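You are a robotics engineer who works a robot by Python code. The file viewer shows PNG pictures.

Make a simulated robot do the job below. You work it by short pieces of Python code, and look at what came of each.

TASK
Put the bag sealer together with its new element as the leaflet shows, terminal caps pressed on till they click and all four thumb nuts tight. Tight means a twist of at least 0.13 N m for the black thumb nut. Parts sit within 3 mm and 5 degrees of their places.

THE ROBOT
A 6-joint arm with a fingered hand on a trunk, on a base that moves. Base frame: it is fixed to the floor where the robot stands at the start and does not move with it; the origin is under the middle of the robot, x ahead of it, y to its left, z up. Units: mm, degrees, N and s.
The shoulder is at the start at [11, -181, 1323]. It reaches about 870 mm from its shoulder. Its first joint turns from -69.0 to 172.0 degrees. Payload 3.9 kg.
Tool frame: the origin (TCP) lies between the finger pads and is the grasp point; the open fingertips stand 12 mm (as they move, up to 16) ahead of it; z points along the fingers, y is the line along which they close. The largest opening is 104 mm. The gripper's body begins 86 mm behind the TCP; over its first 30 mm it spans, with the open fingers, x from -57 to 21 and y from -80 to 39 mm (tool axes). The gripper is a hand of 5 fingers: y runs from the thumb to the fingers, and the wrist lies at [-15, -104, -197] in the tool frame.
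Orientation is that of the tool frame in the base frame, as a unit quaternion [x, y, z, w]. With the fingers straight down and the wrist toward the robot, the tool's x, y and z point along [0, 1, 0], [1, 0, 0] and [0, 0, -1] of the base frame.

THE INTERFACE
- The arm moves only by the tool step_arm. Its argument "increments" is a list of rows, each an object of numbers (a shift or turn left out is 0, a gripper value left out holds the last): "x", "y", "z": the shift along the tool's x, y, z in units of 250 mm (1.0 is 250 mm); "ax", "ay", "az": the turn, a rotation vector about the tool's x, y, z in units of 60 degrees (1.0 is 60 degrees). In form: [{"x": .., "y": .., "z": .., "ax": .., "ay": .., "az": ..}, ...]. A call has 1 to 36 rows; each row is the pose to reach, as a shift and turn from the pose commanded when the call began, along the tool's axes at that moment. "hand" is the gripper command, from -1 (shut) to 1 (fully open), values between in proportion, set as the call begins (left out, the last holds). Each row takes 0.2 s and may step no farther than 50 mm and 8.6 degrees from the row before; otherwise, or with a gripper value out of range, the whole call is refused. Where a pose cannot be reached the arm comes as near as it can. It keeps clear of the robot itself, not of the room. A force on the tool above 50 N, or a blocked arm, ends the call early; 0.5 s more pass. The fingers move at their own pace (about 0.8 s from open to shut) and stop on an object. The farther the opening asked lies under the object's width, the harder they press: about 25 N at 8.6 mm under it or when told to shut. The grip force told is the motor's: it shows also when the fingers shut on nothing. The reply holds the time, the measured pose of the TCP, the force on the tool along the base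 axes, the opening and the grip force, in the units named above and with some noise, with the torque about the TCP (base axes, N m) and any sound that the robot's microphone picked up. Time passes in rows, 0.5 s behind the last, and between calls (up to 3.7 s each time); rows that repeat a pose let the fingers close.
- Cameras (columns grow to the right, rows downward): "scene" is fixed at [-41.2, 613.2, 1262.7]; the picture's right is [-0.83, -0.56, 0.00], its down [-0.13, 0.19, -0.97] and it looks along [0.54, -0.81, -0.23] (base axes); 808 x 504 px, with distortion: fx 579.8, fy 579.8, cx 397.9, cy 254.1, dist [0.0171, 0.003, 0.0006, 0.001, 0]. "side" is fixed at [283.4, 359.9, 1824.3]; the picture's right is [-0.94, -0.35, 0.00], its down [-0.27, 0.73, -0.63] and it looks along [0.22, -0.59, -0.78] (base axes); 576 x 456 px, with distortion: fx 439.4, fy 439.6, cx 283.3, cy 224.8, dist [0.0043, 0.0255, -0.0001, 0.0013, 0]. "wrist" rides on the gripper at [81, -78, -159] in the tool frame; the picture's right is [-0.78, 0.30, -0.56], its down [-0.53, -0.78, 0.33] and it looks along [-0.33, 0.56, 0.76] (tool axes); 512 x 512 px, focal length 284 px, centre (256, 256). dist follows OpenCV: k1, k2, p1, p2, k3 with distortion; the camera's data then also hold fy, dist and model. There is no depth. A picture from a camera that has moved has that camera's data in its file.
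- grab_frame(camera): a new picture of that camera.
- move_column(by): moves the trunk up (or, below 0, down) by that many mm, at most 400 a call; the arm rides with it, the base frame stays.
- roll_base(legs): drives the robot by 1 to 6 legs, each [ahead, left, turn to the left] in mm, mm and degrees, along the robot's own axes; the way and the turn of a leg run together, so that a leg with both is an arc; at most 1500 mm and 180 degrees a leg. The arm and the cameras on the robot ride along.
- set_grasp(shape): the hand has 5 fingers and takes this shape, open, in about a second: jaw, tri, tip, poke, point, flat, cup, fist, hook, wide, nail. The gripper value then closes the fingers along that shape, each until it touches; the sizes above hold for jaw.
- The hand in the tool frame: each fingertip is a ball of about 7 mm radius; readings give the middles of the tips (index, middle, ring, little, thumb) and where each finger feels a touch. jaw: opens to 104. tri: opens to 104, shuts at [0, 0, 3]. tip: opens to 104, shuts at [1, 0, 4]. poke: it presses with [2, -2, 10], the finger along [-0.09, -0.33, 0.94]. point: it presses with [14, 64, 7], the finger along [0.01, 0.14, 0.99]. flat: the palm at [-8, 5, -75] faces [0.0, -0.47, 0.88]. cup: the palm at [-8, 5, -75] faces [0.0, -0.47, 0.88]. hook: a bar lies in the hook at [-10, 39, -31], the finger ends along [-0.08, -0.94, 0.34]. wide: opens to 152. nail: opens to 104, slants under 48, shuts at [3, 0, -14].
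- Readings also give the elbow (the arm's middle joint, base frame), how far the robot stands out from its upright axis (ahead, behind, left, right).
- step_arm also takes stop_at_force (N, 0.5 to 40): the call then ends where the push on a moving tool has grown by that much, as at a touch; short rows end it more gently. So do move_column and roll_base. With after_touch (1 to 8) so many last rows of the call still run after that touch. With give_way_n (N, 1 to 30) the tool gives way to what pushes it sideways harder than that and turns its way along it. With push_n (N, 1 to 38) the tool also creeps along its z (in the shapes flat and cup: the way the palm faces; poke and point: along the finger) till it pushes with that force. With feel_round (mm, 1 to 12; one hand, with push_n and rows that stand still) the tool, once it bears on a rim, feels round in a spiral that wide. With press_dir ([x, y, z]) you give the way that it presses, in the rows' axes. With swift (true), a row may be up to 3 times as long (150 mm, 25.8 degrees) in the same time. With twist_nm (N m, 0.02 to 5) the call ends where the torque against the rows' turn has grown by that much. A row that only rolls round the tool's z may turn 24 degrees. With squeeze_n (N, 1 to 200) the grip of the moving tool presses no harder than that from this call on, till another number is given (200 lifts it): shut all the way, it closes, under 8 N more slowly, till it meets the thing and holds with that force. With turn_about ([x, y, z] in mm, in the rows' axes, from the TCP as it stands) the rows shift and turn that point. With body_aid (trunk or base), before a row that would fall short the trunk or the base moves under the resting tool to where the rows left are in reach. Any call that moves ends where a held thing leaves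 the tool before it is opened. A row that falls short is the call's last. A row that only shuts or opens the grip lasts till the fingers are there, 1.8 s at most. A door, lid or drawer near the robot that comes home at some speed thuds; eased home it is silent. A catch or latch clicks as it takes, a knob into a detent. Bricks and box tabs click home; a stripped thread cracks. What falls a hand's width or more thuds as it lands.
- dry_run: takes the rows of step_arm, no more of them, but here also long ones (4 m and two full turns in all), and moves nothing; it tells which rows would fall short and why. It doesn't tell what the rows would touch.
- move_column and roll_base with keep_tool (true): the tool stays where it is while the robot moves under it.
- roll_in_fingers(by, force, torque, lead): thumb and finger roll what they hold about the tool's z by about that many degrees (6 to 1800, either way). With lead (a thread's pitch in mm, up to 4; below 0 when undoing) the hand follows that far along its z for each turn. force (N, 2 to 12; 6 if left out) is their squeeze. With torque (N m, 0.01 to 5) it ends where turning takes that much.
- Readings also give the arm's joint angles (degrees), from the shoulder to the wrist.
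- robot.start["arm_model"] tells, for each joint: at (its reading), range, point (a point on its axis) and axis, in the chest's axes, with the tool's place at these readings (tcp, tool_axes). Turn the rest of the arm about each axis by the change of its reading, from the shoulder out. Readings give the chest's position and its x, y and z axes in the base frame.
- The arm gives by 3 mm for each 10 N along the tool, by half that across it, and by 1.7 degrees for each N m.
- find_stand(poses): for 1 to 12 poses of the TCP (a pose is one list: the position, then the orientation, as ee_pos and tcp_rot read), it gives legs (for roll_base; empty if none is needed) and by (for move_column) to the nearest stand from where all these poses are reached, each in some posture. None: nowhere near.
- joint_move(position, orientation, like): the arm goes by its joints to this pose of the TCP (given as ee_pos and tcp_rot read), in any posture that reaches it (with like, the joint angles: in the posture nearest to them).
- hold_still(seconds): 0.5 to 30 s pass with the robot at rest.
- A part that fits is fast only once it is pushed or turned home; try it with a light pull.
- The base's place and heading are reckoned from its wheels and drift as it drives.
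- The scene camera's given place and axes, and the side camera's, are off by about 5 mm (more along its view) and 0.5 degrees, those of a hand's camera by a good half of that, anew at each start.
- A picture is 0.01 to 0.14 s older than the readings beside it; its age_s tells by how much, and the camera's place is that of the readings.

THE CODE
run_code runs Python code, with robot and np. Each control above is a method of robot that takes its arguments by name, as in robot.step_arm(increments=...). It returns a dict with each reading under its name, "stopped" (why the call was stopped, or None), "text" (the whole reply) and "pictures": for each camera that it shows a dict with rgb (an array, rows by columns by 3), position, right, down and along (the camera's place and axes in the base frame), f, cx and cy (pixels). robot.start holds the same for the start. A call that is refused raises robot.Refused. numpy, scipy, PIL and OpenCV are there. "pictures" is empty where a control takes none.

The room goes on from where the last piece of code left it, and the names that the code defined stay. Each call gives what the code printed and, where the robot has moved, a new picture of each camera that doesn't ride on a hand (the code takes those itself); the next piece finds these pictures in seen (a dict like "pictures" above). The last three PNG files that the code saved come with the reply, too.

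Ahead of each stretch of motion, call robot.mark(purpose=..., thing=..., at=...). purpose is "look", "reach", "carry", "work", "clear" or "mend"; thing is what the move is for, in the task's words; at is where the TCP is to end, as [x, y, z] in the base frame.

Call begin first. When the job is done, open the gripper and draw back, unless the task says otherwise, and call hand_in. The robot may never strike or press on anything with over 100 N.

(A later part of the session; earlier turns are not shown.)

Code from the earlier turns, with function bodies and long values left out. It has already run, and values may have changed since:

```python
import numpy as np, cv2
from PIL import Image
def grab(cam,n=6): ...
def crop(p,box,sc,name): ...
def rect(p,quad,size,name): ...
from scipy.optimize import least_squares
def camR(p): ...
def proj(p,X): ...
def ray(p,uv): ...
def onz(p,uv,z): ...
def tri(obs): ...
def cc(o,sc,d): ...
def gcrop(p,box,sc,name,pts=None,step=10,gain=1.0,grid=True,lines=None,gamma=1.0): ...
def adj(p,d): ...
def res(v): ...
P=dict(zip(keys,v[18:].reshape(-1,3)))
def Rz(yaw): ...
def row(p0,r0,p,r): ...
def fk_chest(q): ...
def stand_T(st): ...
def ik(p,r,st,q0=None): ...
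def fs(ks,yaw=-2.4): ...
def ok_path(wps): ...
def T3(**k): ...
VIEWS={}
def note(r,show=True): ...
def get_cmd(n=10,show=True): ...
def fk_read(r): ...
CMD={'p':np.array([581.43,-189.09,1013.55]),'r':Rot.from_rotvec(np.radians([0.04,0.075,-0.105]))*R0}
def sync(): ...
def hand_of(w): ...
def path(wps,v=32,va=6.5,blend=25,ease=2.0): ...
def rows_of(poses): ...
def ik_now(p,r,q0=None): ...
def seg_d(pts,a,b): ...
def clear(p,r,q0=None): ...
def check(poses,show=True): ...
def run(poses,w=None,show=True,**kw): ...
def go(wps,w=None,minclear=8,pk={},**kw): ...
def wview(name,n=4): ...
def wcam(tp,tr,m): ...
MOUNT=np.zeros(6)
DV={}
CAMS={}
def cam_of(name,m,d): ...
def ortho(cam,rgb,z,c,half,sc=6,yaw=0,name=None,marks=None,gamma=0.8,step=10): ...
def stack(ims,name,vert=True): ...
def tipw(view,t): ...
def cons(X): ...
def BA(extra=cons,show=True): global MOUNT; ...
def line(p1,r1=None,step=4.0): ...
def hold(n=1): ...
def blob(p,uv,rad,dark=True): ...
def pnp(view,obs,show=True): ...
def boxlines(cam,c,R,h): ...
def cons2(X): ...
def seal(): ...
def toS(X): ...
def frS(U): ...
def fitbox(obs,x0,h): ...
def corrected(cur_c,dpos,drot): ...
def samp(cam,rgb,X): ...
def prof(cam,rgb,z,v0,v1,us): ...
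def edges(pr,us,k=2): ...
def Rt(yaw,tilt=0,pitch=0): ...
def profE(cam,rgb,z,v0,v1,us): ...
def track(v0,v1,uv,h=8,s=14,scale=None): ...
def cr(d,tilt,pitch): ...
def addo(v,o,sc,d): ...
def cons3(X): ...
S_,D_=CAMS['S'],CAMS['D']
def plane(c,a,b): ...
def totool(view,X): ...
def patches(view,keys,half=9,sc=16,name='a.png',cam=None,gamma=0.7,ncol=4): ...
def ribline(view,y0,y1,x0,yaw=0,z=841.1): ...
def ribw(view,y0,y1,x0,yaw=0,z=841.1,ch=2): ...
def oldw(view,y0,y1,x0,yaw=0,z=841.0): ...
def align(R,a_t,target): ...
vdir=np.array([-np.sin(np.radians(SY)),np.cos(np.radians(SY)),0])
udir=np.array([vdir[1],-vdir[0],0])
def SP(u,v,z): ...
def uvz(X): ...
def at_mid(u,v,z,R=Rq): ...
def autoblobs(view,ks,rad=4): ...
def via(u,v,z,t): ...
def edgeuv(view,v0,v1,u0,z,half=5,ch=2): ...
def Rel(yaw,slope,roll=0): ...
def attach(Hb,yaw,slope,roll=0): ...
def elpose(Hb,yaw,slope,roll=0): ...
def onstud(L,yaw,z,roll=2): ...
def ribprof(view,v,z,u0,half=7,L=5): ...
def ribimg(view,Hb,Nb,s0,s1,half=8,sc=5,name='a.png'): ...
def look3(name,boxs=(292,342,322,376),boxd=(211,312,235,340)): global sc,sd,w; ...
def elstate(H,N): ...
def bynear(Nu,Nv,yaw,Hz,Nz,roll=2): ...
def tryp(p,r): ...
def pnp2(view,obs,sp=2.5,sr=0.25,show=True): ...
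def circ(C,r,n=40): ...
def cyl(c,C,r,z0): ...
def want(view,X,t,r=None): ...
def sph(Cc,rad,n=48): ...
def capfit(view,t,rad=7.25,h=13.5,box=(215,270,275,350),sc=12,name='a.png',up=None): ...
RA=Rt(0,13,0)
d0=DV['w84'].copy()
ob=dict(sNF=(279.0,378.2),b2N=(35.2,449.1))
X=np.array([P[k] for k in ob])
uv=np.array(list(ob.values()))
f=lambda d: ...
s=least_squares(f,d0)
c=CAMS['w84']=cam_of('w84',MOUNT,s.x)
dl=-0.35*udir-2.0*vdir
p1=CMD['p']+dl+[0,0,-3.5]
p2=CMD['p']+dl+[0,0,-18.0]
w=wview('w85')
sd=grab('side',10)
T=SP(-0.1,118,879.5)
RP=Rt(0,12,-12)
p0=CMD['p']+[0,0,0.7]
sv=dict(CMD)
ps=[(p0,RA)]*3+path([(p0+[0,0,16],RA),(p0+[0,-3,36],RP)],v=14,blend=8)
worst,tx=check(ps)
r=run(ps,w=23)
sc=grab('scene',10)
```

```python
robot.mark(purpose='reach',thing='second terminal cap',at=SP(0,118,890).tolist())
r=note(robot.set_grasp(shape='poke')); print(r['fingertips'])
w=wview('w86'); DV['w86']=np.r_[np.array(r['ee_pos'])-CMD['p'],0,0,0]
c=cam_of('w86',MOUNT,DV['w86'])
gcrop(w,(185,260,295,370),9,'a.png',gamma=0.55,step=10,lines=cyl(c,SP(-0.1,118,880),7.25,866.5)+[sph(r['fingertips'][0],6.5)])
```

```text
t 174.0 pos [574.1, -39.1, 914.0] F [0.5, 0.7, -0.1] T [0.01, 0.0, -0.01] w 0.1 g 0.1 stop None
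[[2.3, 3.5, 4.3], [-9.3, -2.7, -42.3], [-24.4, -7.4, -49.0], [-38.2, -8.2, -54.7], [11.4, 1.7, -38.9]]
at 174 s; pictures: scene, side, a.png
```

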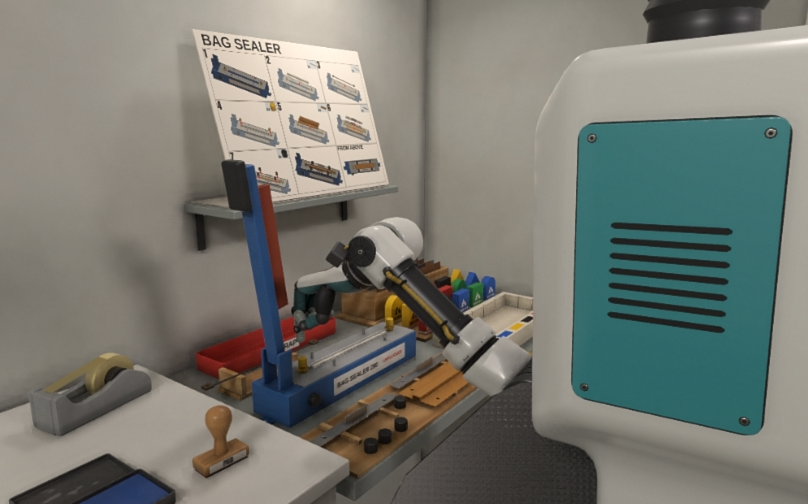

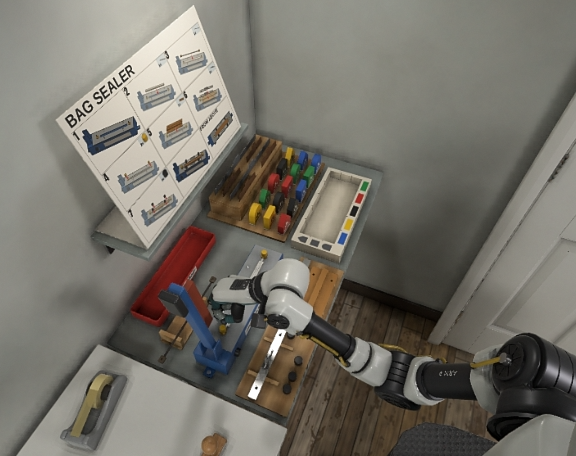

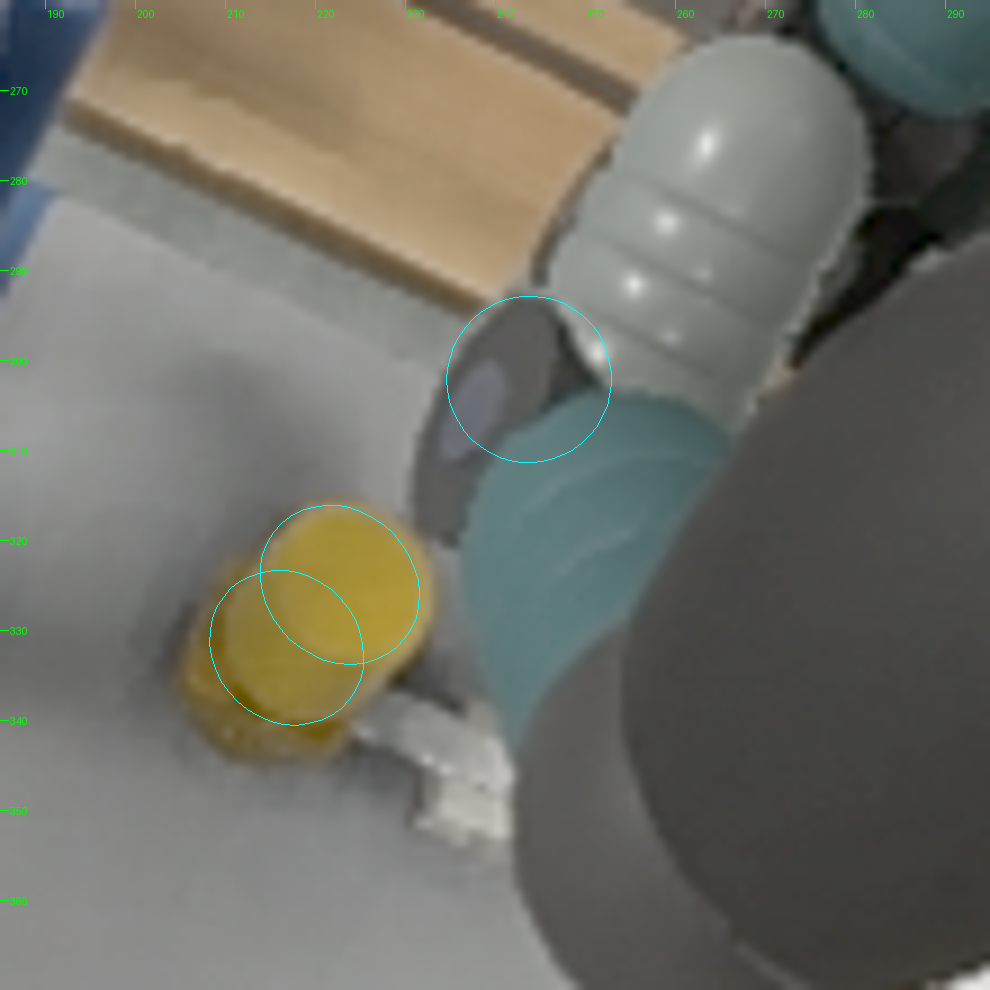

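```python
ft=np.array([2.5,1.8,4.1])
ph=SP(-0.1,117.6,880.2+7.3+4)-RP.apply(ft); print(ph)
ps=path([(ph,RP)],v=12); worst,tx=check(ps)
r=run(ps,squeeze_n=200); print(r['fingertips'])
sc=grab('scene',10); sd=grab('side',10)
X=CMD['p']+RP.apply(r['fingertips'][0]); print(uvz(X))
stack([gcrop(sc,(288,335,318,376),15,'t.jpg',gamma=0.8,step=5,lines=cyl(S_,T,7.25,866),pts=proj(S_,X)),gcrop(sd,(210,310,238,340),20,'t.jpg',gamma=0.8,step=5,lines=cyl(D_,T,7.25,866),pts=proj(D_,X))],'c.png',vert=False)
```

```text
[570.84 -36.74 894.54]
4 rows {'lever': ('kn', 26), 'shelf': ('kn', 133)} q [ 21.  10.   0. 106.  17. -74.  10.] elbow [152. -35. 921.] every row is in reach
t 175.2 pos [569.9, -38.4, 894.8] F [0.3, -0.2, -0.4] T [0.0, 0.01, -0.01] w 0.1 g 0.1 stop None
    joints allow a turn about the tool's z of: [110.0, -110.0]
[[1.4, 0.2, 3.7], [-9.0, -4.7, -47.6], [-25.2, -6.9, -54.8], [-37.1, -7.6, -62.7], [5.7, -3.0, -41.0]]
[ -1.7  116.44 891.33]
at 175 s; pictures: scene, side, c.png
```

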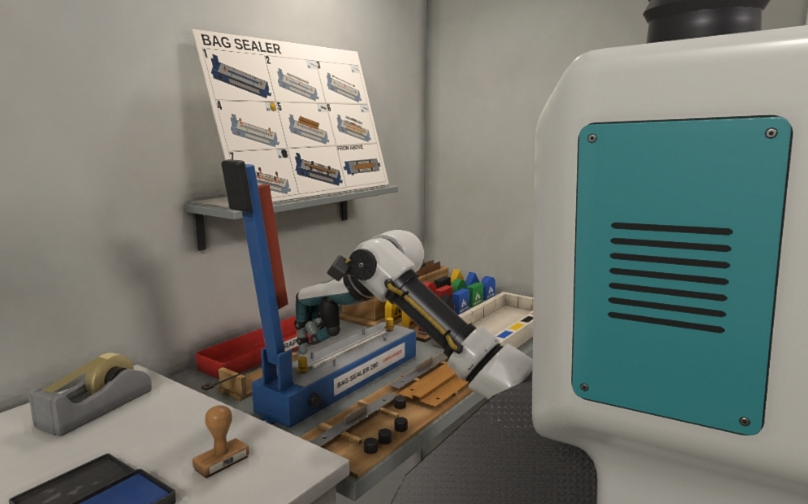

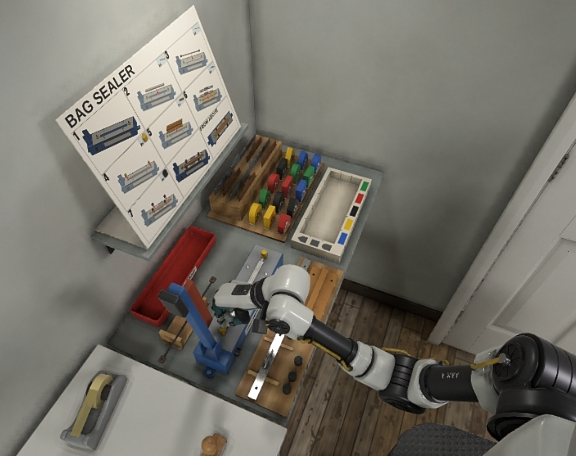

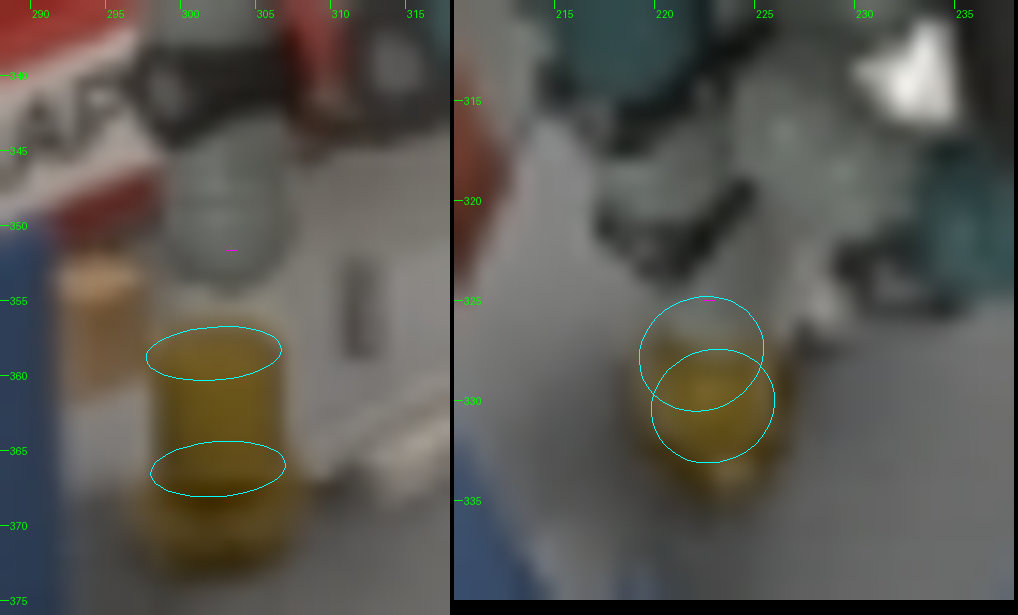

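```python
p1=CMD['p']+0.5*udir+1.8*vdir+[0,0,-3]
robot.mark(purpose='work',thing='second terminal cap',at=(p1+[0,0,-10]).tolist())
ps=[(p1,RP)]+[(p1+[0,0,-1.5*k],RP) for k in range(1,10)]
r=run(ps,stop_at_force=20); print(r['fingertips'])
sc=grab('scene',10)
gcrop(sc,(288,335,318,376),15,'c.png',gamma=0.8,step=5,lines=cyl(S_,T,7.25,866))
```

```text
t 177.7 pos [572.4, -35.2, 886.6] F [0.2, -0.3, 13.7] T [-0.01, -0.07, 0.0] w 0.1 g 0.1 stop None
    touch: [[-2.0, 2.7, 9.2], -, -, -, -]
    joints allow a turn about the tool's z of: [110.0, -110.0]
cmd [571.3  -35.24 878.16] rot err [ 11.97 -11.91  -1.25] rms 0.4177723615257997
[[2.0, -0.2, 2.7], [-9.0, -4.7, -47.6], [-25.2, -6.9, -54.8], [-37.1, -7.6, -62.7], [5.7, -3.0, -41.0]]
at 178 s; pictures: scene, side, c.png
```

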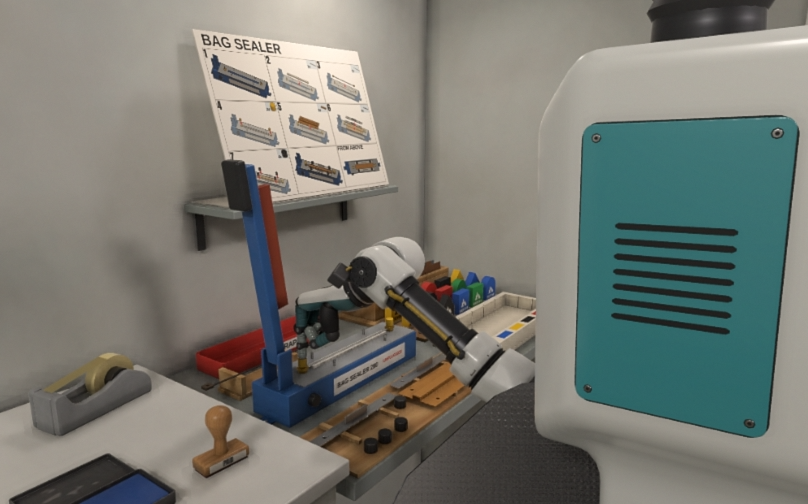

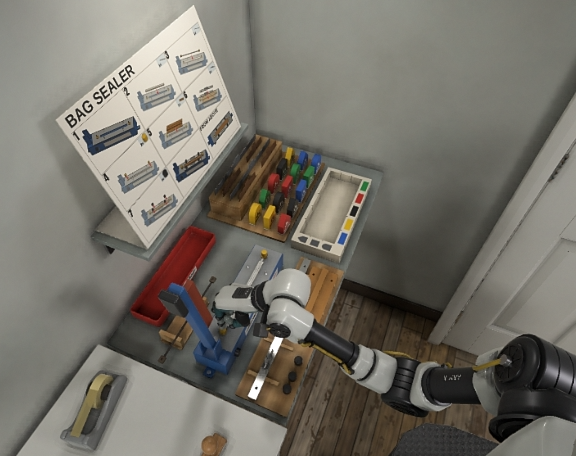

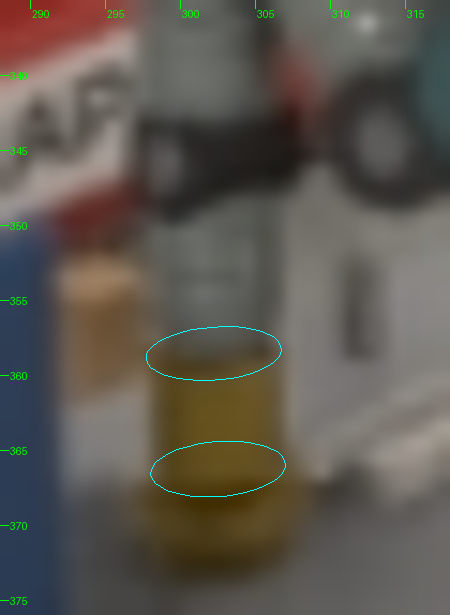

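```python
p1=CMD['p'].copy()
ps=[(p1+[0,0,-1.0*k],RP) for k in range(0,8)]
r=run(ps,stop_at_force=12); print(r['fingertips'])
sc=grab('scene',10)
gcrop(sc,(288,335,318,376),15,'c.png',gamma=0.8,step=5,lines=cyl(S_,T,7.25,866))
```

```text
t 179.9 pos [572.4, -35.9, 888.0] F [-0.7, 0.5, 22.6] T [-0.04, -0.07, -0.01] w 0.1 g 0.0 stop None
    touch: [[-3.2, 1.9, 8.6], -, -, -, -]
    joints allow a turn about the tool's z of: [120.0, -120.0]
    heard: snap
cmd [571.21 -35.26 871.14] rot err [ 11.98 -11.98  -1.23] rms 0.41593323583265046
[[2.3, -0.9, 2.7], [-9.0, -4.7, -47.6], [-25.2, -6.9, -54.8], [-37.1, -7.6, -62.7], [5.7, -3.0, -41.0]]
at 180 s; pictures: scene, side, c.png
```

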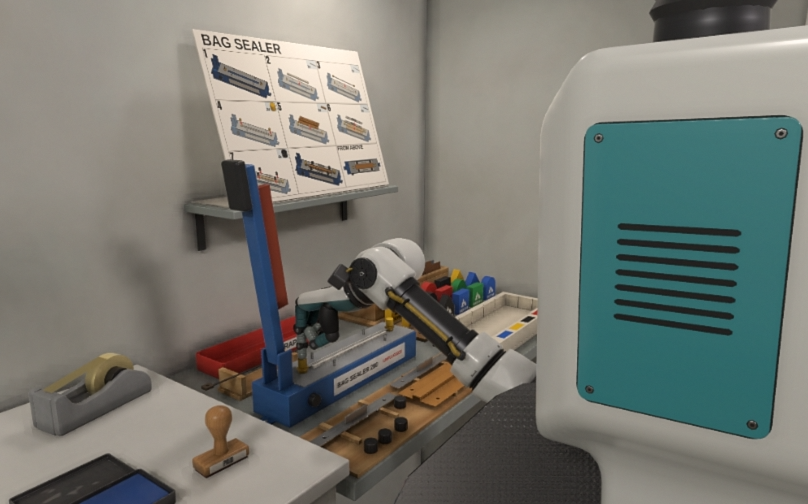

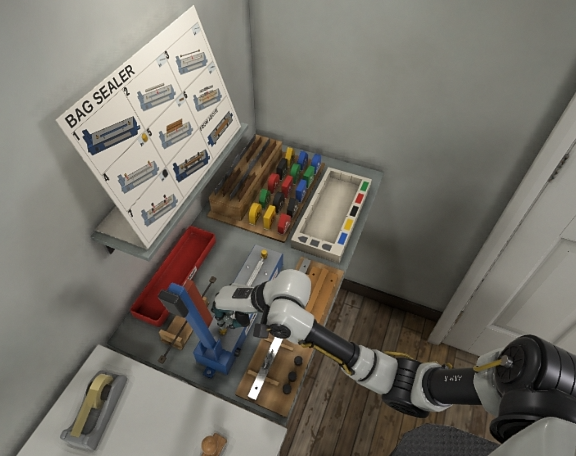

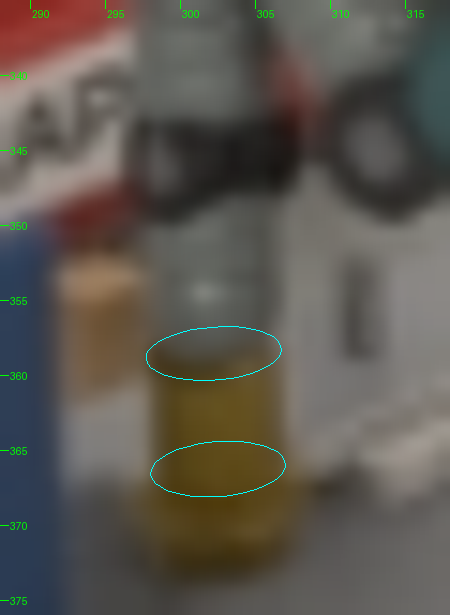

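```python
RPB=Rt(0,6,-12); ft=np.array([2.0,0.0,3.7])
phB=SP(0,-118,880.2+7.3+5)-RPB.apply(ft); print(phB)
robot.mark(purpose='reach',thing='terminal cap',at=phB.tolist())
p0=CMD['p'].copy()
sv=dict(CMD); CMD['p']=p0+[0,0,18]
ps=[(p0+[0,0,6],RP),(p0+[0,0,12],RP),(p0+[0,0,18],RP)]+path([(p0+[0,-4,40],RP),(phB+[0,12,14],RPB),(phB,RPB)],v=36,blend=12); CMD.update(sv)
worst,tx=check(ps); assert 'every row' in tx and worst['lever'][1]>12
r=run(ps); print(r['fingertips'])
sc=grab('scene',10); sd=grab('side',10)
X=np.array(r['ee_pos'])+RPB.apply(r['fingertips'][0]); print(uvz(X))
TB=SP(-0.1,-118,879.5)
stack([gcrop(sc,(375,300,405,335),17,'t.jpg',gamma=0.8,step=5,lines=cyl(S_,TB,7.25,866),pts=proj(S_,X)),gcrop(sd,(250,236,278,266),20,'t.jpg',gamma=0.8,step=5,lines=cyl(D_,TB,7.25,866),pts=proj(D_,X))],'c.png',vert=False)
gcrop(sc,(288,335,318,376),15,'b.png',gamma=0.8,step=5,lines=cyl(S_,T,7.25,866))
```

```text
[ 562.46 -271.29  895.89]
13 rows {'lever': ('kn', 26), 'shelf': ('kn', 134)} q [ 21.  45.   0.  86.  51. -57.  -1.] elbow [ 125. -208. 1008.] every row is in reach
t 183.1 pos [563.1, -272.7, 896.3] F [-0.1, 0.5, 0.4] T [0.02, 0.01, 0.01] w 0.1 g 0.0 stop None
    joints allow a turn about the tool's z of: [140.0, -60.0]
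[[2.2, 1.0, 2.9], [-9.0, -4.7, -47.6], [-25.2, -6.9, -54.8], [-37.1, -7.6, -62.7], [5.7, -3.0, -41.0]]
[   1.51 -119.25  893.92]
at 183 s; pictures: scene, side, c.png, b.png
```

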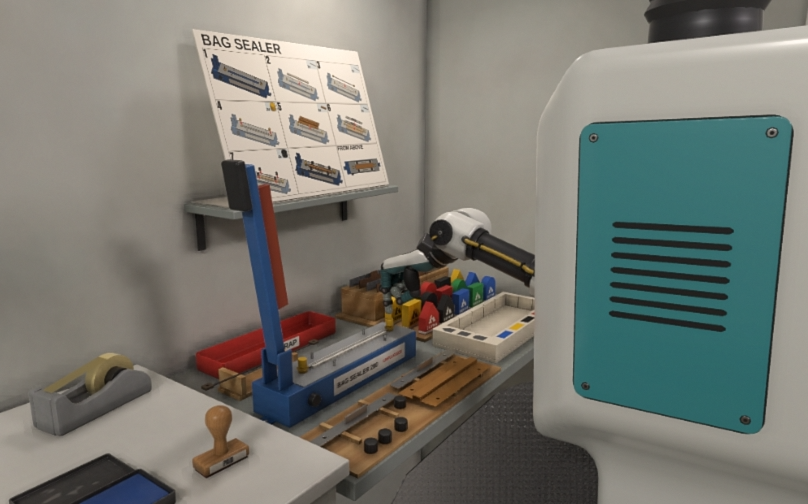

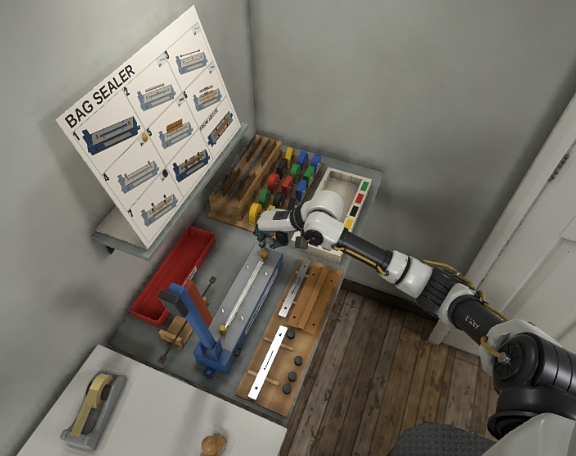

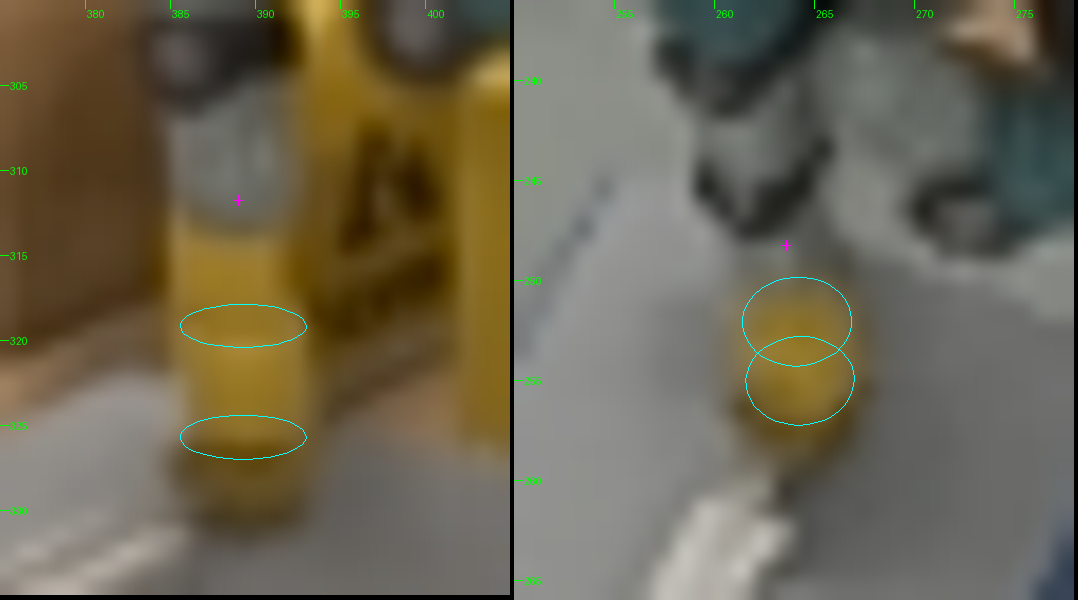

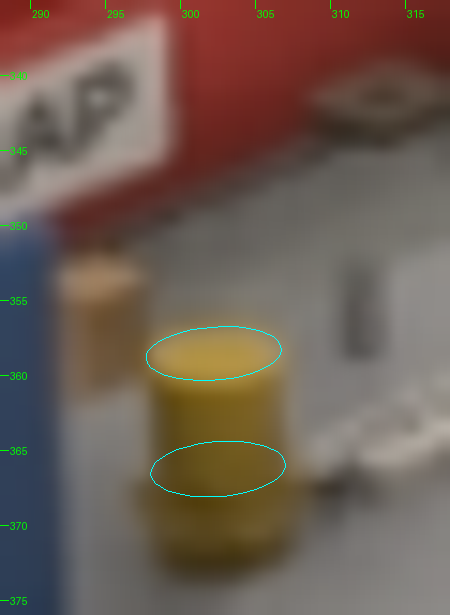

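```python
p1=CMD['p']-1.0*udir+0.8*vdir+[0,0,-5]
robot.mark(purpose='work',thing='terminal cap',at=(p1+[0,0,-6]).tolist())
ps=[(p1,RPB)]+[(p1+[0,0,-2.2*k],RPB) for k in range(1,12)]
r=run(ps,stop_at_force=23); print(r['fingertips'])
```

```text
t 185.9 pos [567.2, -273.0, 887.0] F [-1.8, -0.4, 3.9] T [0.03, 0.0, 0.01] w 0.1 g 0.1 stop stopped in row 12: the force on the tool changed by as much as was asked; the commanded pose now lies on the row's line, as far along as the tool got
    touch: [[2.2, -0.3, 8.6], -, -, -, -]
    joints allow a turn about the tool's z of: [140.0, -60.0]
    heard: snap
    stopped in row 12: the force on the tool changed by as much as was asked; the commanded pose now lies on the row's line, as far along as the tool got
cmd [ 566.35 -271.75  885.2 ] rot err [  5.98 -13.34  -0.2 ] rms 0.4295528273298561
[[3.4, -3.3, 1.9], [-9.0, -4.7, -47.6], [-25.2, -6.9, -54.8], [-37.1, -7.6, -62.7], [6.5, -4.3, -41.2]]
at 186 s; pictures: scene, side
```

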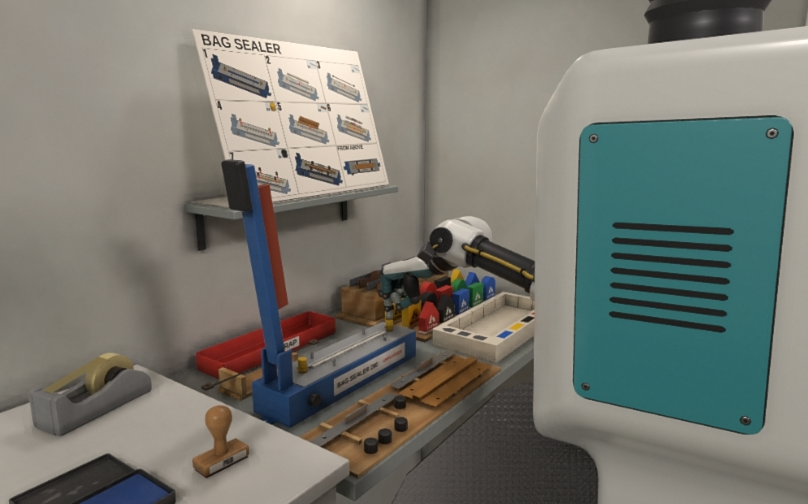

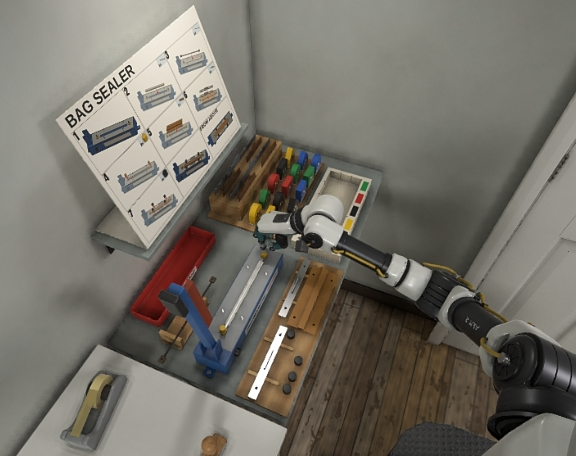

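```python
gcrop(VIEWS['w71'],(230,340,350,440),9,'a.png',gamma=0.7,step=10)
gcrop(VIEWS['w69'],(0,320,120,420),9,'b.png',gamma=0.7,step=10)
sc=grab('scene',10)
gcrop(sc,(392,375,447,412),20,'c.png',gamma=0.8,step=5)
```

```text
at 186 s; pictures: a.png, b.png, c.png
```

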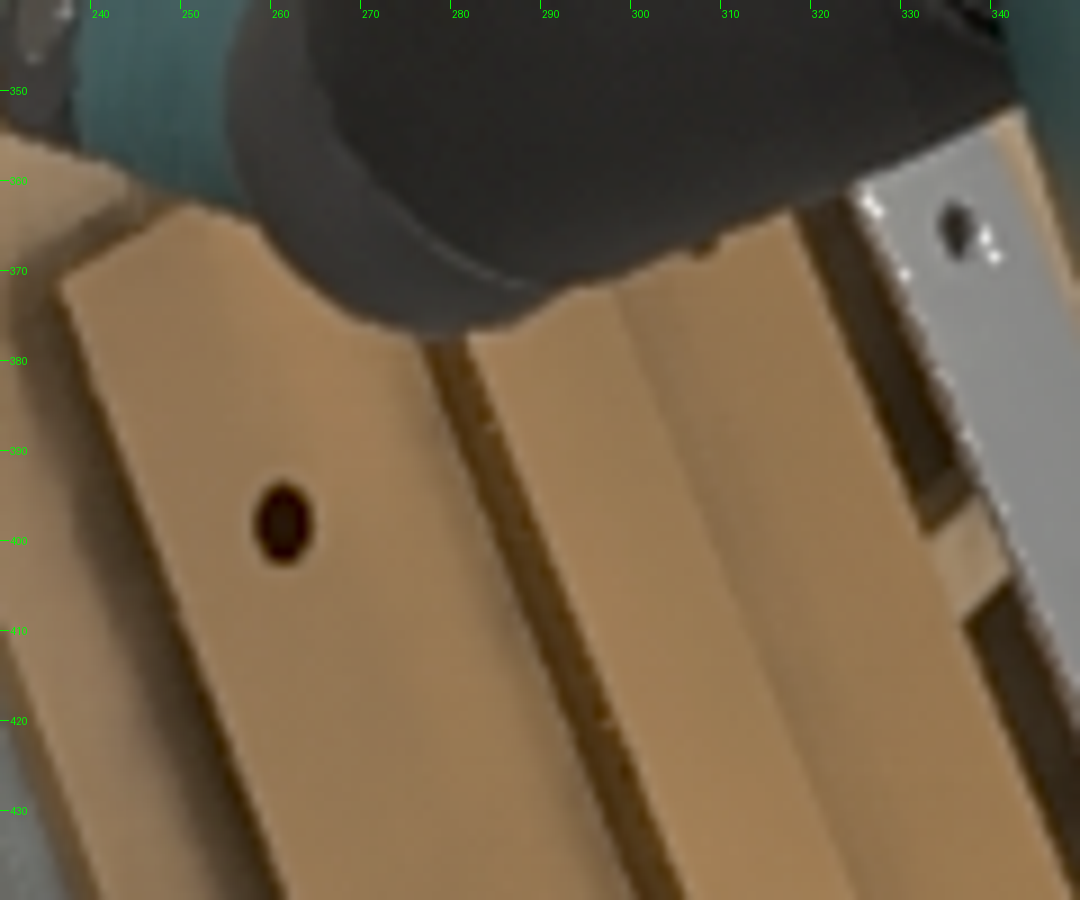

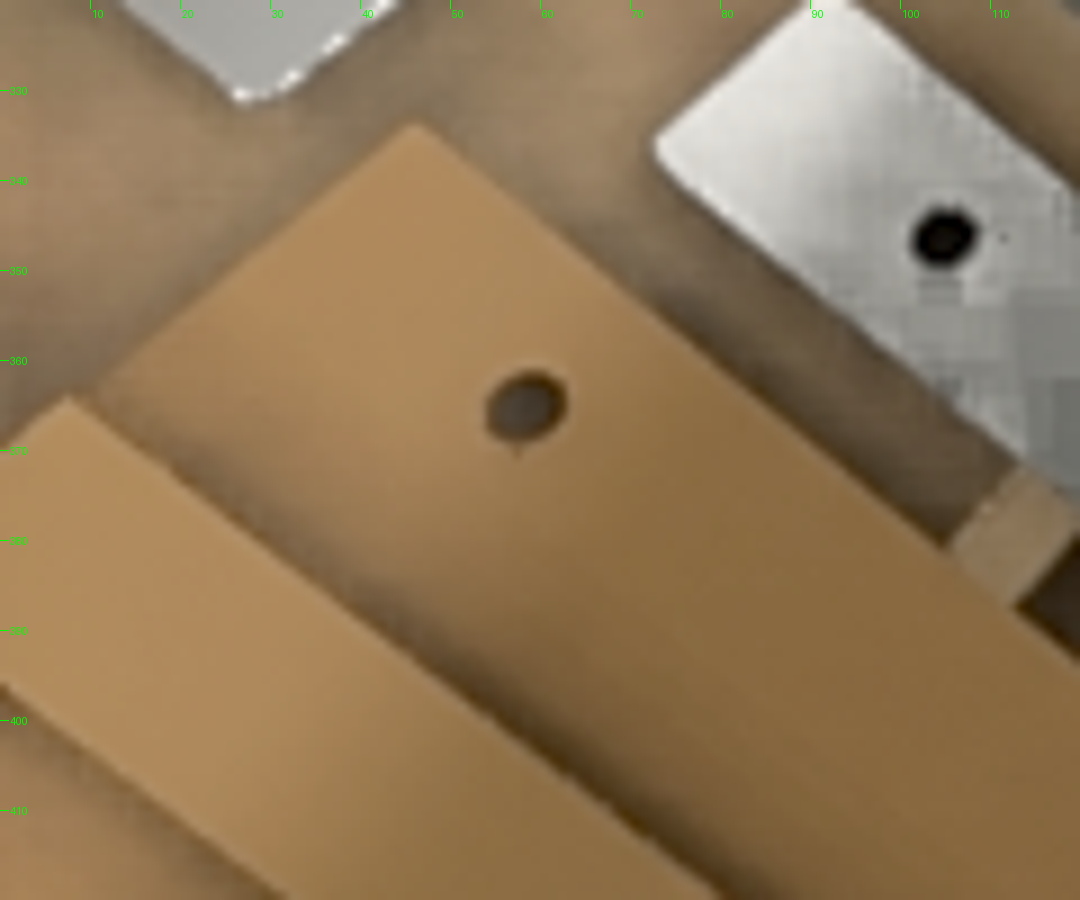

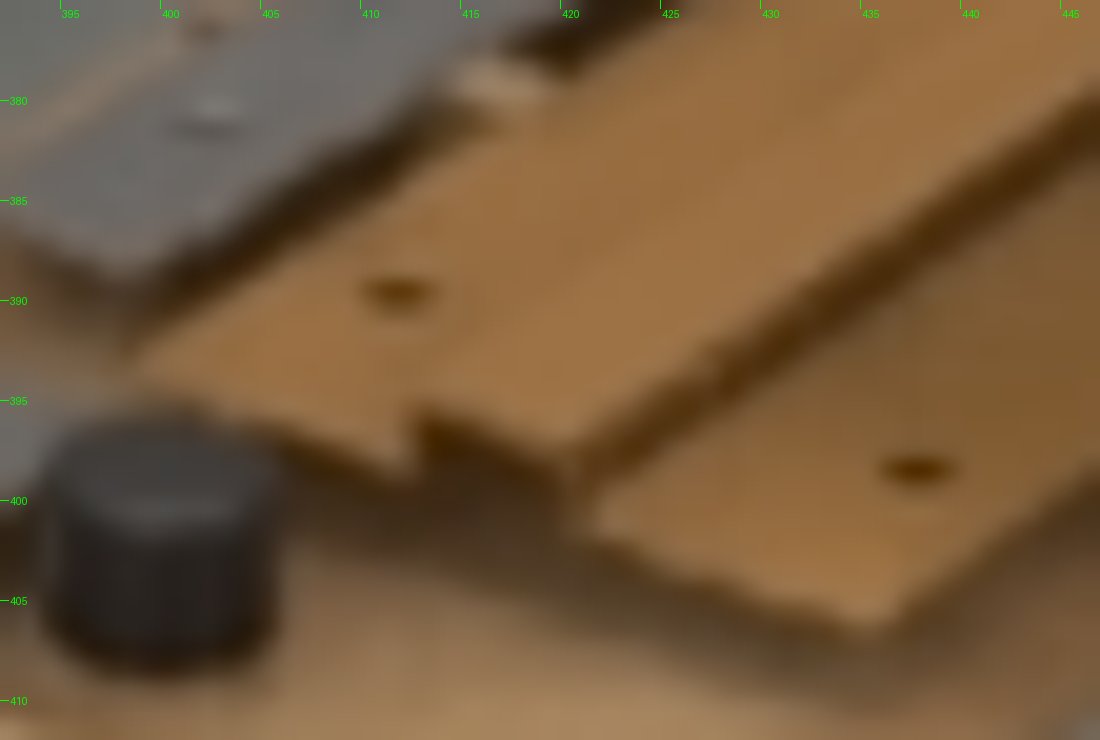

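```python
CC=np.mean([P[k] for k in ('cFB','cFF','cNB','cNF')],0); dv=(P['cNB']+P['cNF']-P['cFB']-P['cFF']); cv_=dv/np.linalg.norm(dv); cv_[2]=0; cu_=np.array([cv_[1],-cv_[0],0]); print(CC,np.degrees(np.arctan2(-cv_[0],cv_[1])))
DV['w69']=np.zeros(6); ob=autoblobs('w69',['cNB','cFB','b1N','b1F','b2F'],rad=6); pnp2('w69',ob)
def prof(view,v0,v1,z=815.5,half=62,ch=0):
    c=CAMS[view]; us=np.arange(-half,half,.1); vs=np.arange(v0,v1,.5); U,V=np.meshgrid(us,vs)
    X=np.array([CC[0],CC[1],z])+U[...,None]*cu_+V[...,None]*cv_
    uv=(proj(c,X.reshape(-1,3))-.5).reshape(*U.shape,2).astype(np.float32)
    im=cv2.remap(VIEWS[view]['rgb'],uv[...,0],uv[...,1],cv2.INTER_CUBIC)
    o=im[...,ch].astype(float).mean(0); g=np.gradient(cv2.GaussianBlur(o[None],(0,0),2)[0])
    pk=[(round(us[i],1),round(g[i],2)) for i in range(1,len(g)-1) if abs(g[i])>0.25 and abs(g[i])>=abs(g[i-1]) and abs(g[i])>abs(g[i+1])]
    cp=c['position']-CC; print(view,'cam u,z',round(cp@cu_),round(cp[2]),[(float(a),float(b)) for a,b in pk])
    return Image.fromarray(im).resize((1240,80))
ims=[prof('w71',10,35),prof('w70',10,35),prof('w74',10,35),prof('w69',20,45),prof('w69',-35,-10)]
stack(ims,'a.png')
```

```text
[ 405.16 -217.89  815.52] -2.6154238116578665
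w69 [-0.57  1.86  1.33 -0.    0.01 -0.02] {'cNB': [-0.2, -0.1], 'cFB': [0.0, -0.0], 'b1N': [0.5, -0.5], 'b1F': [-0.0, 0.2], 'b2F': [-0.1, 0.3]}
w71 cam u,z -135 185 [(-58.7, 0.27), (-56.7, 0.89), (-54.5, -0.26), (-53.4, -1.1), (-52.3, 0.81), (-50.8, 5.56), (-49.4, -0.35), (-41.9, -2.08), (-40.0, -0.33), (-38.6, 1.44), (-36.7, 5.39), (-35.4, -0.31), (-11.1, -0.87), (-7.5, -3.83), (-5.8, 0.68), (-2.7, 6.08), (-1.0, -0.37), (13.9, -1.52), (16.2, 0.27), (37.7, -3.77), (46.0, 0.9), (47.7, 3.25), (49.4, -0.93)]
w70 cam u,z -141 218 [(-56.3, 0.65), (-53.0, -1.26), (-50.6, 4.76), (-49.2, -0.46), (-41.7, -1.8), (-38.4, 1.47), (-36.8, 4.57), (-35.4, -0.25), (-11.1, -0.76), (-7.6, -3.47), (-5.8, 0.45), (-3.3, 5.53), (-1.6, -0.41), (13.1, -1.52), (15.5, 0.31), (37.5, -2.89), (41.1, -0.39), (43.5, -0.35), (47.6, 3.79), (49.5, -0.7)]
w74 cam u,z -108 216 [(-59.2, 2.37), (-57.0, 0.45), (-54.6, 0.45), (-53.7, -0.29), (-52.5, -0.31), (-51.2, -1.73), (-49.7, 5.45), (-48.4, -0.43), (-41.3, -1.46), (-38.6, 1.87), (-37.1, 4.37), (-17.3, -0.25), (-15.2, -0.34), (-14.5, -0.35), (-10.9, -1.02), (-8.0, -2.6), (-4.8, 5.53), (-3.2, -0.4), (11.7, -1.65), (13.5, 0.26), (15.3, 0.41), (17.0, 0.46), (37.1, -3.26), (39.9, -0.57), (41.8, -0.37), (43.9, -0.31), (45.0, -0.43), (47.1, 4.41), (48.8, -0.69)]
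w69 cam u,z 16 287 [(-52.4, 0.65), (-50.9, 1.29), (-49.9, 1.12), (-46.5, 3.73), (-45.7, -0.4), (-45.0, 0.66), (-43.4, 0.49), (-42.7, 0.48), (-41.3, 0.51), (-38.7, -0.38), (-37.9, 1.87), (-37.1, 2.42), (-18.9, -0.56), (-17.0, -0.43), (-14.9, -0.52), (-11.3, -0.93), (-10.4, -0.82), (-8.6, 4.77), (-7.6, -0.31), (7.9, -6.6), (10.6, 1.58), (15.4, 0.36), (17.5, 0.35), (20.0, 0.34), (37.1, -4.47), (38.6, 0.36), (39.5, 0.32), (41.0, 0.31), (42.6, -0.36), (45.3, -0.54), (46.7, 3.2), (48.0, -0.58)]
w69 cam u,z 16 287 [(-34.4, 0.97), (-32.6, 0.95), (-31.9, 0.94), (-31.1, 0.99), (-30.5, 0.96), (-29.6, 1.0), (-28.8, 0.99), (-28.1, 1.01), (-27.5, 1.09), (-26.7, 1.06), (-26.0, 1.07), (-24.4, 1.21), (-18.8, -0.47), (-17.2, -0.4), (-15.0, -0.43), (-11.6, -0.87), (-10.9, -0.88), (-8.7, 4.86), (6.4, 0.28), (7.7, -5.44), (9.2, 0.92), (10.8, 1.12), (15.1, 0.33), (17.3, 0.27), (36.9, -4.19), (40.2, 0.3), (43.9, -0.64), (45.8, -1.54), (47.1, 10.0), (48.4, -0.51), (49.2, 0.34), (50.2, -0.26), (52.9, -2.33), (55.9, -3.44), (57.8, 8.18), (59.8, -3.31), (60.9, 4.1)]
at 186 s; pictures: a.png
```

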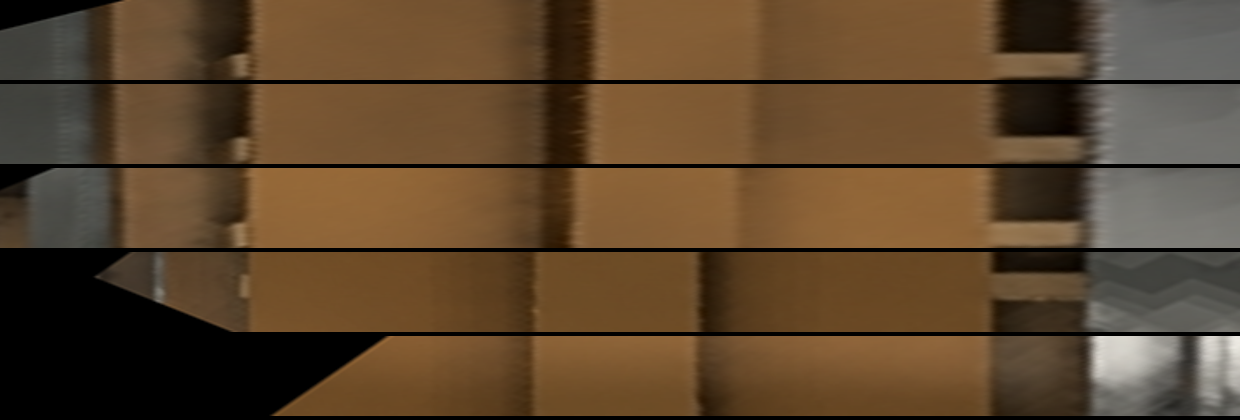

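```python
RC=Rt(-2.6,0,-2.5)
ph=np.array([CC[0],CC[1],862.]); 
robot.mark(purpose='reach',thing='cover',at=[CC[0],CC[1],827])
p0=CMD['p'].copy()
ps=path([(p0+[-2,0,26],CMD['r']),(np.array([470,-235,900.]),RC),(ph,RC)],v=34,blend=16)
worst,tx=check(ps); assert 'every row' in tx
r=run(ps)
r=note(robot.set_grasp(shape='tri')); print(r['fingertips'])
w=wview('w87'); DV['w87']=np.r_[np.array(r['ee_pos'])-CMD['p'],0,0,0]
Image.fromarray(w['rgb']).resize((1024,1024),Image.BICUBIC).save('b.png')
org=patches('w87',['cNF','cNB','cFF','cFB','b1N','b2F','b2N','n1'],half=16,sc=9,gamma=0.6)
sc=grab('scene',10); gcrop(sc,(285,300,415,380),8,'c.png',gamma=0.8)
```

```text
9 rows {'lever': ('cam', 217), 'shelf': ('kn', 142)} q [-29.  79.   0. 119.  30. -39.  55.] elbow [  13. -303. 1149.] would fall short: row 7, 8, 9 (row 7: the arm can't take that pose from this posture; short by 8.0 mm and 0.0 degrees; the last pose is in reach with the trunk moved by 50.0 mm; with body_aid the robot looks for a place 
Traceback (most recent call last):
  File "code188", line 7, in <module>
    worst,tx=check(ps); assert 'every row' in tx
                               ^^^^^^^^^^^^^^^^^
AssertionError
at 186 s; pictures: scene, side
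```

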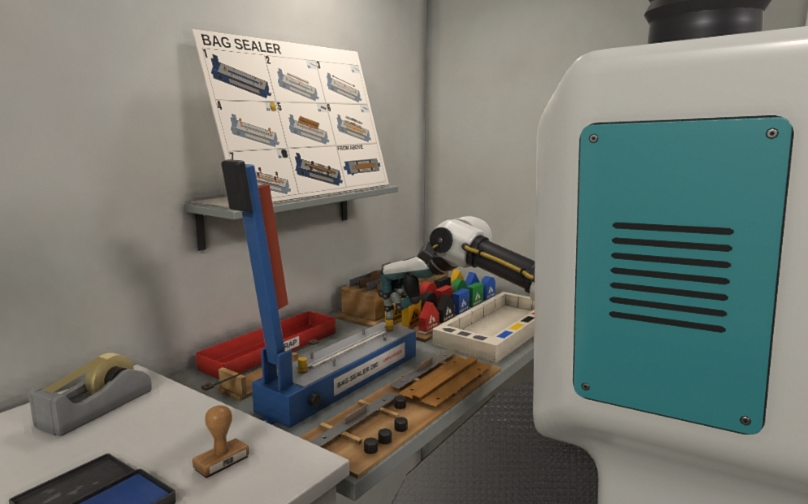

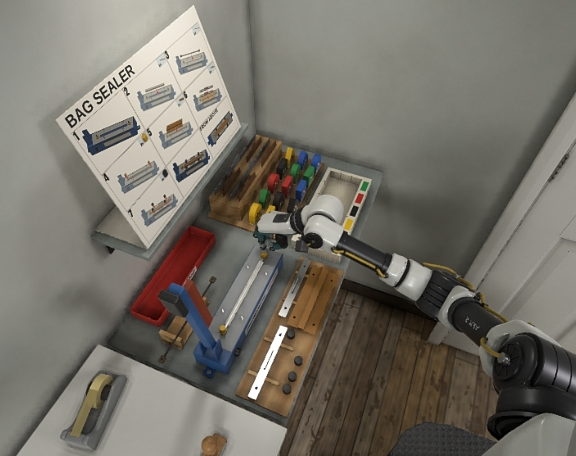

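```python
def PQ(p,r): return list(map(float,p))+r.as_quat().tolist()
B1=(P['b1F']+P['b1N'])/2; B2=(P['b2F']+P['b2N'])/2
poses=[PQ([CC[0],CC[1],826],RC),PQ([CC[0],CC[1],890],RC),PQ([B1[0],B1[1],828],RC),PQ([B1[0],B1[1],890],RC),PQ([B2[0],B2[1],828],RC),PQ(SP(26,0,868),RC),PQ(SP(26,-70,872),Rt(0)),PQ(SP(26,70,872),Rt(0)),PQ(SP(-26,70,872),Rt(0)),PQ(SP(26,-70,900),Rt(0))]
print(robot.find_stand(poses=poses)['text'])
def dr(p,r):
    return robot.dry_run(increments=rows_of([(np.array(p,float),r)]))['text'].split('\n')[0][:260]
for nm,p in zip(['c lo','c hi','b1 lo','b1 hi','b2 lo'],poses[:5]): print(nm,dr(p[:3],RC))
```

```text
legs: [[75.0, -225.0, 0.0], [0.0, 0.0, 30.0]]
by: 100.0
c lo every row is in reach
c hi would fall short: row 1 (row 1: the arm can't take that pose from this posture; short by 44.0 mm and 3.0 degrees; the last pose is in reach with the trunk moved by 50.0 mm; with body_aid the robot looks for a place from which the rows are in reach)
b1 lo every row is in reach
b1 hi every row is in reach
b2 lo every row is in reach
at 186 s; pictures: scene, side
```

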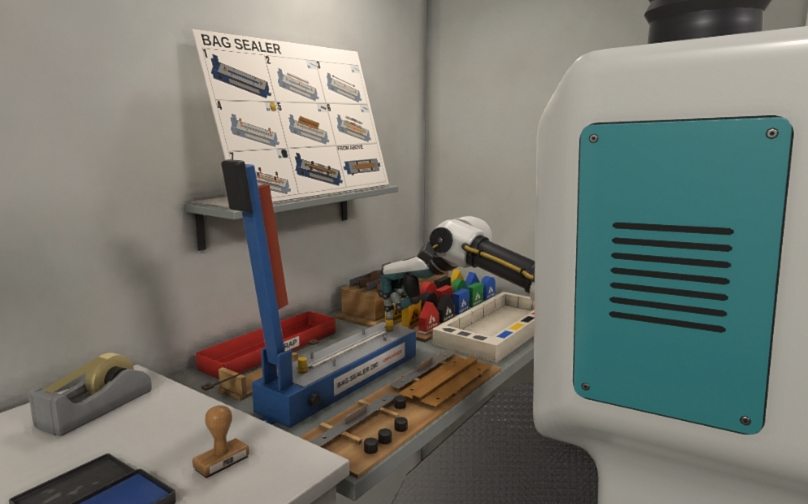

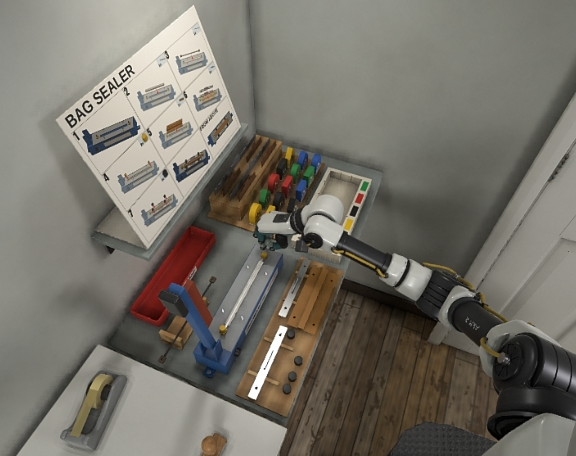

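```python
tests={'c lo':([CC[0],CC[1],826],RC),'c hi':([CC[0],CC[1],865],RC),'c out':([CC[0]+30,CC[1]+10,890],RC),'b1':([B1[0],B1[1],828],RC),'b1hi':([B1[0],B1[1],890],RC),'b2':([B2[0],B2[1],828],RC),'barB':(SP(26,0,868),RC),
 'FB':(SP(26,-70,872),Rt(0)),'FB+30':(SP(26,-70,872),Rt(30)),'FB-30':(SP(26,-70,872),Rt(-30)),'NB':(SP(26,70,872),Rt(0)),'NB+30':(SP(26,70,872),Rt(30)),'NF':(SP(-26,70,872),Rt(0)),'n4':([391,27,824],Rt(45)),'n3':([389,-4,824],Rt(35)),'n2':([388,-45,824],Rt(20)),'n1':([427,-101,824],Rt(10))}
q0=np.array([20,30,0,100,30,-75,0.])
for dz in (0,40,60):
    print('dz',dz)
    for k,(p,r_) in tests.items():
        q,e,pt,ax=ik_now(np.array(p,float)-[0,0,dz],r_,q0); print('  ',k,q.round(0).astype(int).tolist(),round(e,1))
```

```text
dz 0
   c lo [-22, 63, 0, 116, 32, -45, 38] 0.0
   c hi [-29, 79, 0, 119, 31, -40, 55] 9.9
   c out [-14, 68, 0, 120, 39, -53, 39] 0.0
   b1 [-2, 48, 0, 106, 38, -58, 17] 0.0
   b1hi [-3, 60, 0, 112, 44, -60, 25] 0.0
   b2 [5, -2, 0, 118, -4, -81, 1] 0.0
   barB [31, 19, 0, 87, 17, -76, 1] 0.0
   FB [35, 28, 0, 78, 29, -75, -6] 0.0
   FB+30 [43, 31, 0, 65, 49, -81, -41] 0.0
   FB-30 [35, 20, 0, 78, 3, -77, 24] 0.0
   NB [33, 9, 0, 88, 9, -81, 0] 0.0
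   NB+30 [37, 16, 0, 83, 34, -85, -28] 0.0
   NF [24, 11, 0, 102, 10, -86, 2] 0.0
   n4 [1, 8, 0, 127, 32, -95, -31] 0.0
   n3 [-2, 14, 0, 128, 31, -88, -21] 0.0
   n2 [-6, 21, 0, 129, 26, -81, -5] 0.0
   n1 [-2, 28, 0, 121, 28, -76, 5] 0.0
dz 40
   c lo [-17, 51, 0, 111, 31, -48, 26] 0.0
   c hi [-22, 63, 0, 116, 32, -45, 38] 0.0
   c out [-10, 55, 0, 116, 35, -57, 28] 0.0
   b1 [-1, 42, 0, 100, 35, -55, 11] 0.0
   b1hi [-2, 52, 0, 108, 40, -59, 20] 0.0
   b2 [3, -2, 0, 113, -4, -74, 2] 0.0
   barB [29, 18, 0, 82, 17, -69, 0] 0.0
   FB [33, 26, 0, 74, 28, -69, -8] 0.0
   FB+30 [42, 30, 0, 60, 49, -76, -45] 0.0
   FB-30 [33, 19, 0, 74, 2, -71, 25] 0.0
   NB [31, 8, 0, 84, 8, -75, -1] 0.0
   NB+30 [35, 15, 0, 78, 33, -80, -31] 0.0
   NF [21, 10, 0, 98, 9, -79, 1] 0.0
   n4 [-1, 7, 0, 121, 31, -88, -36] 0.0
   n3 [-4, 12, 0, 123, 30, -82, -25] 0.0
   n2 [-8, 18, 0, 124, 24, -75, -9] 0.0
   n1 [-3, 25, 0, 115, 25, -70, 1] 0.0
dz 60
   c lo [-15, 46, 0, 108, 30, -47, 21] 0.0
   c hi [-19, 56, 0, 114, 32, -47, 31] 0.0
   c out [-9, 50, 0, 114, 34, -57, 25] 0.0
   b1 [0, 40, 0, 97, 34, -54, 9] 0.0
   b1hi [-2, 48, 0, 106, 38, -58, 17] 0.0
   b2 [2, -2, 0, 110, -3, -70, 2] 0.0
   barB [28, 17, 0, 80, 16, -66, -1] 0.0
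   FB [33, 26, 0, 71, 28, -66, -9] 0.0
   FB+30 [43, 29, 0, 56, 49, -73, -48] 0.0
   FB-30 [32, 19, 0, 71, 1, -68, 25] 0.0
   NB [30, 8, 0, 81, 8, -72, -1] 0.0
   NB+30 [34, 15, 0, 76, 33, -77, -33] 0.0
   NF [20, 9, 0, 95, 9, -76, 1] 0.0
   n4 [-2, 6, 0, 119, 31, -85, -38] 0.0
   n3 [-5, 11, 0, 120, 29, -79, -27] 0.0
   n2 [-9, 16, 0, 121, 24, -72, -12] 0.0
   n1 [-4, 23, 0, 112, 24, -68, -1] 0.0
at 186 s; pictures: none, as the robot has not moved
```

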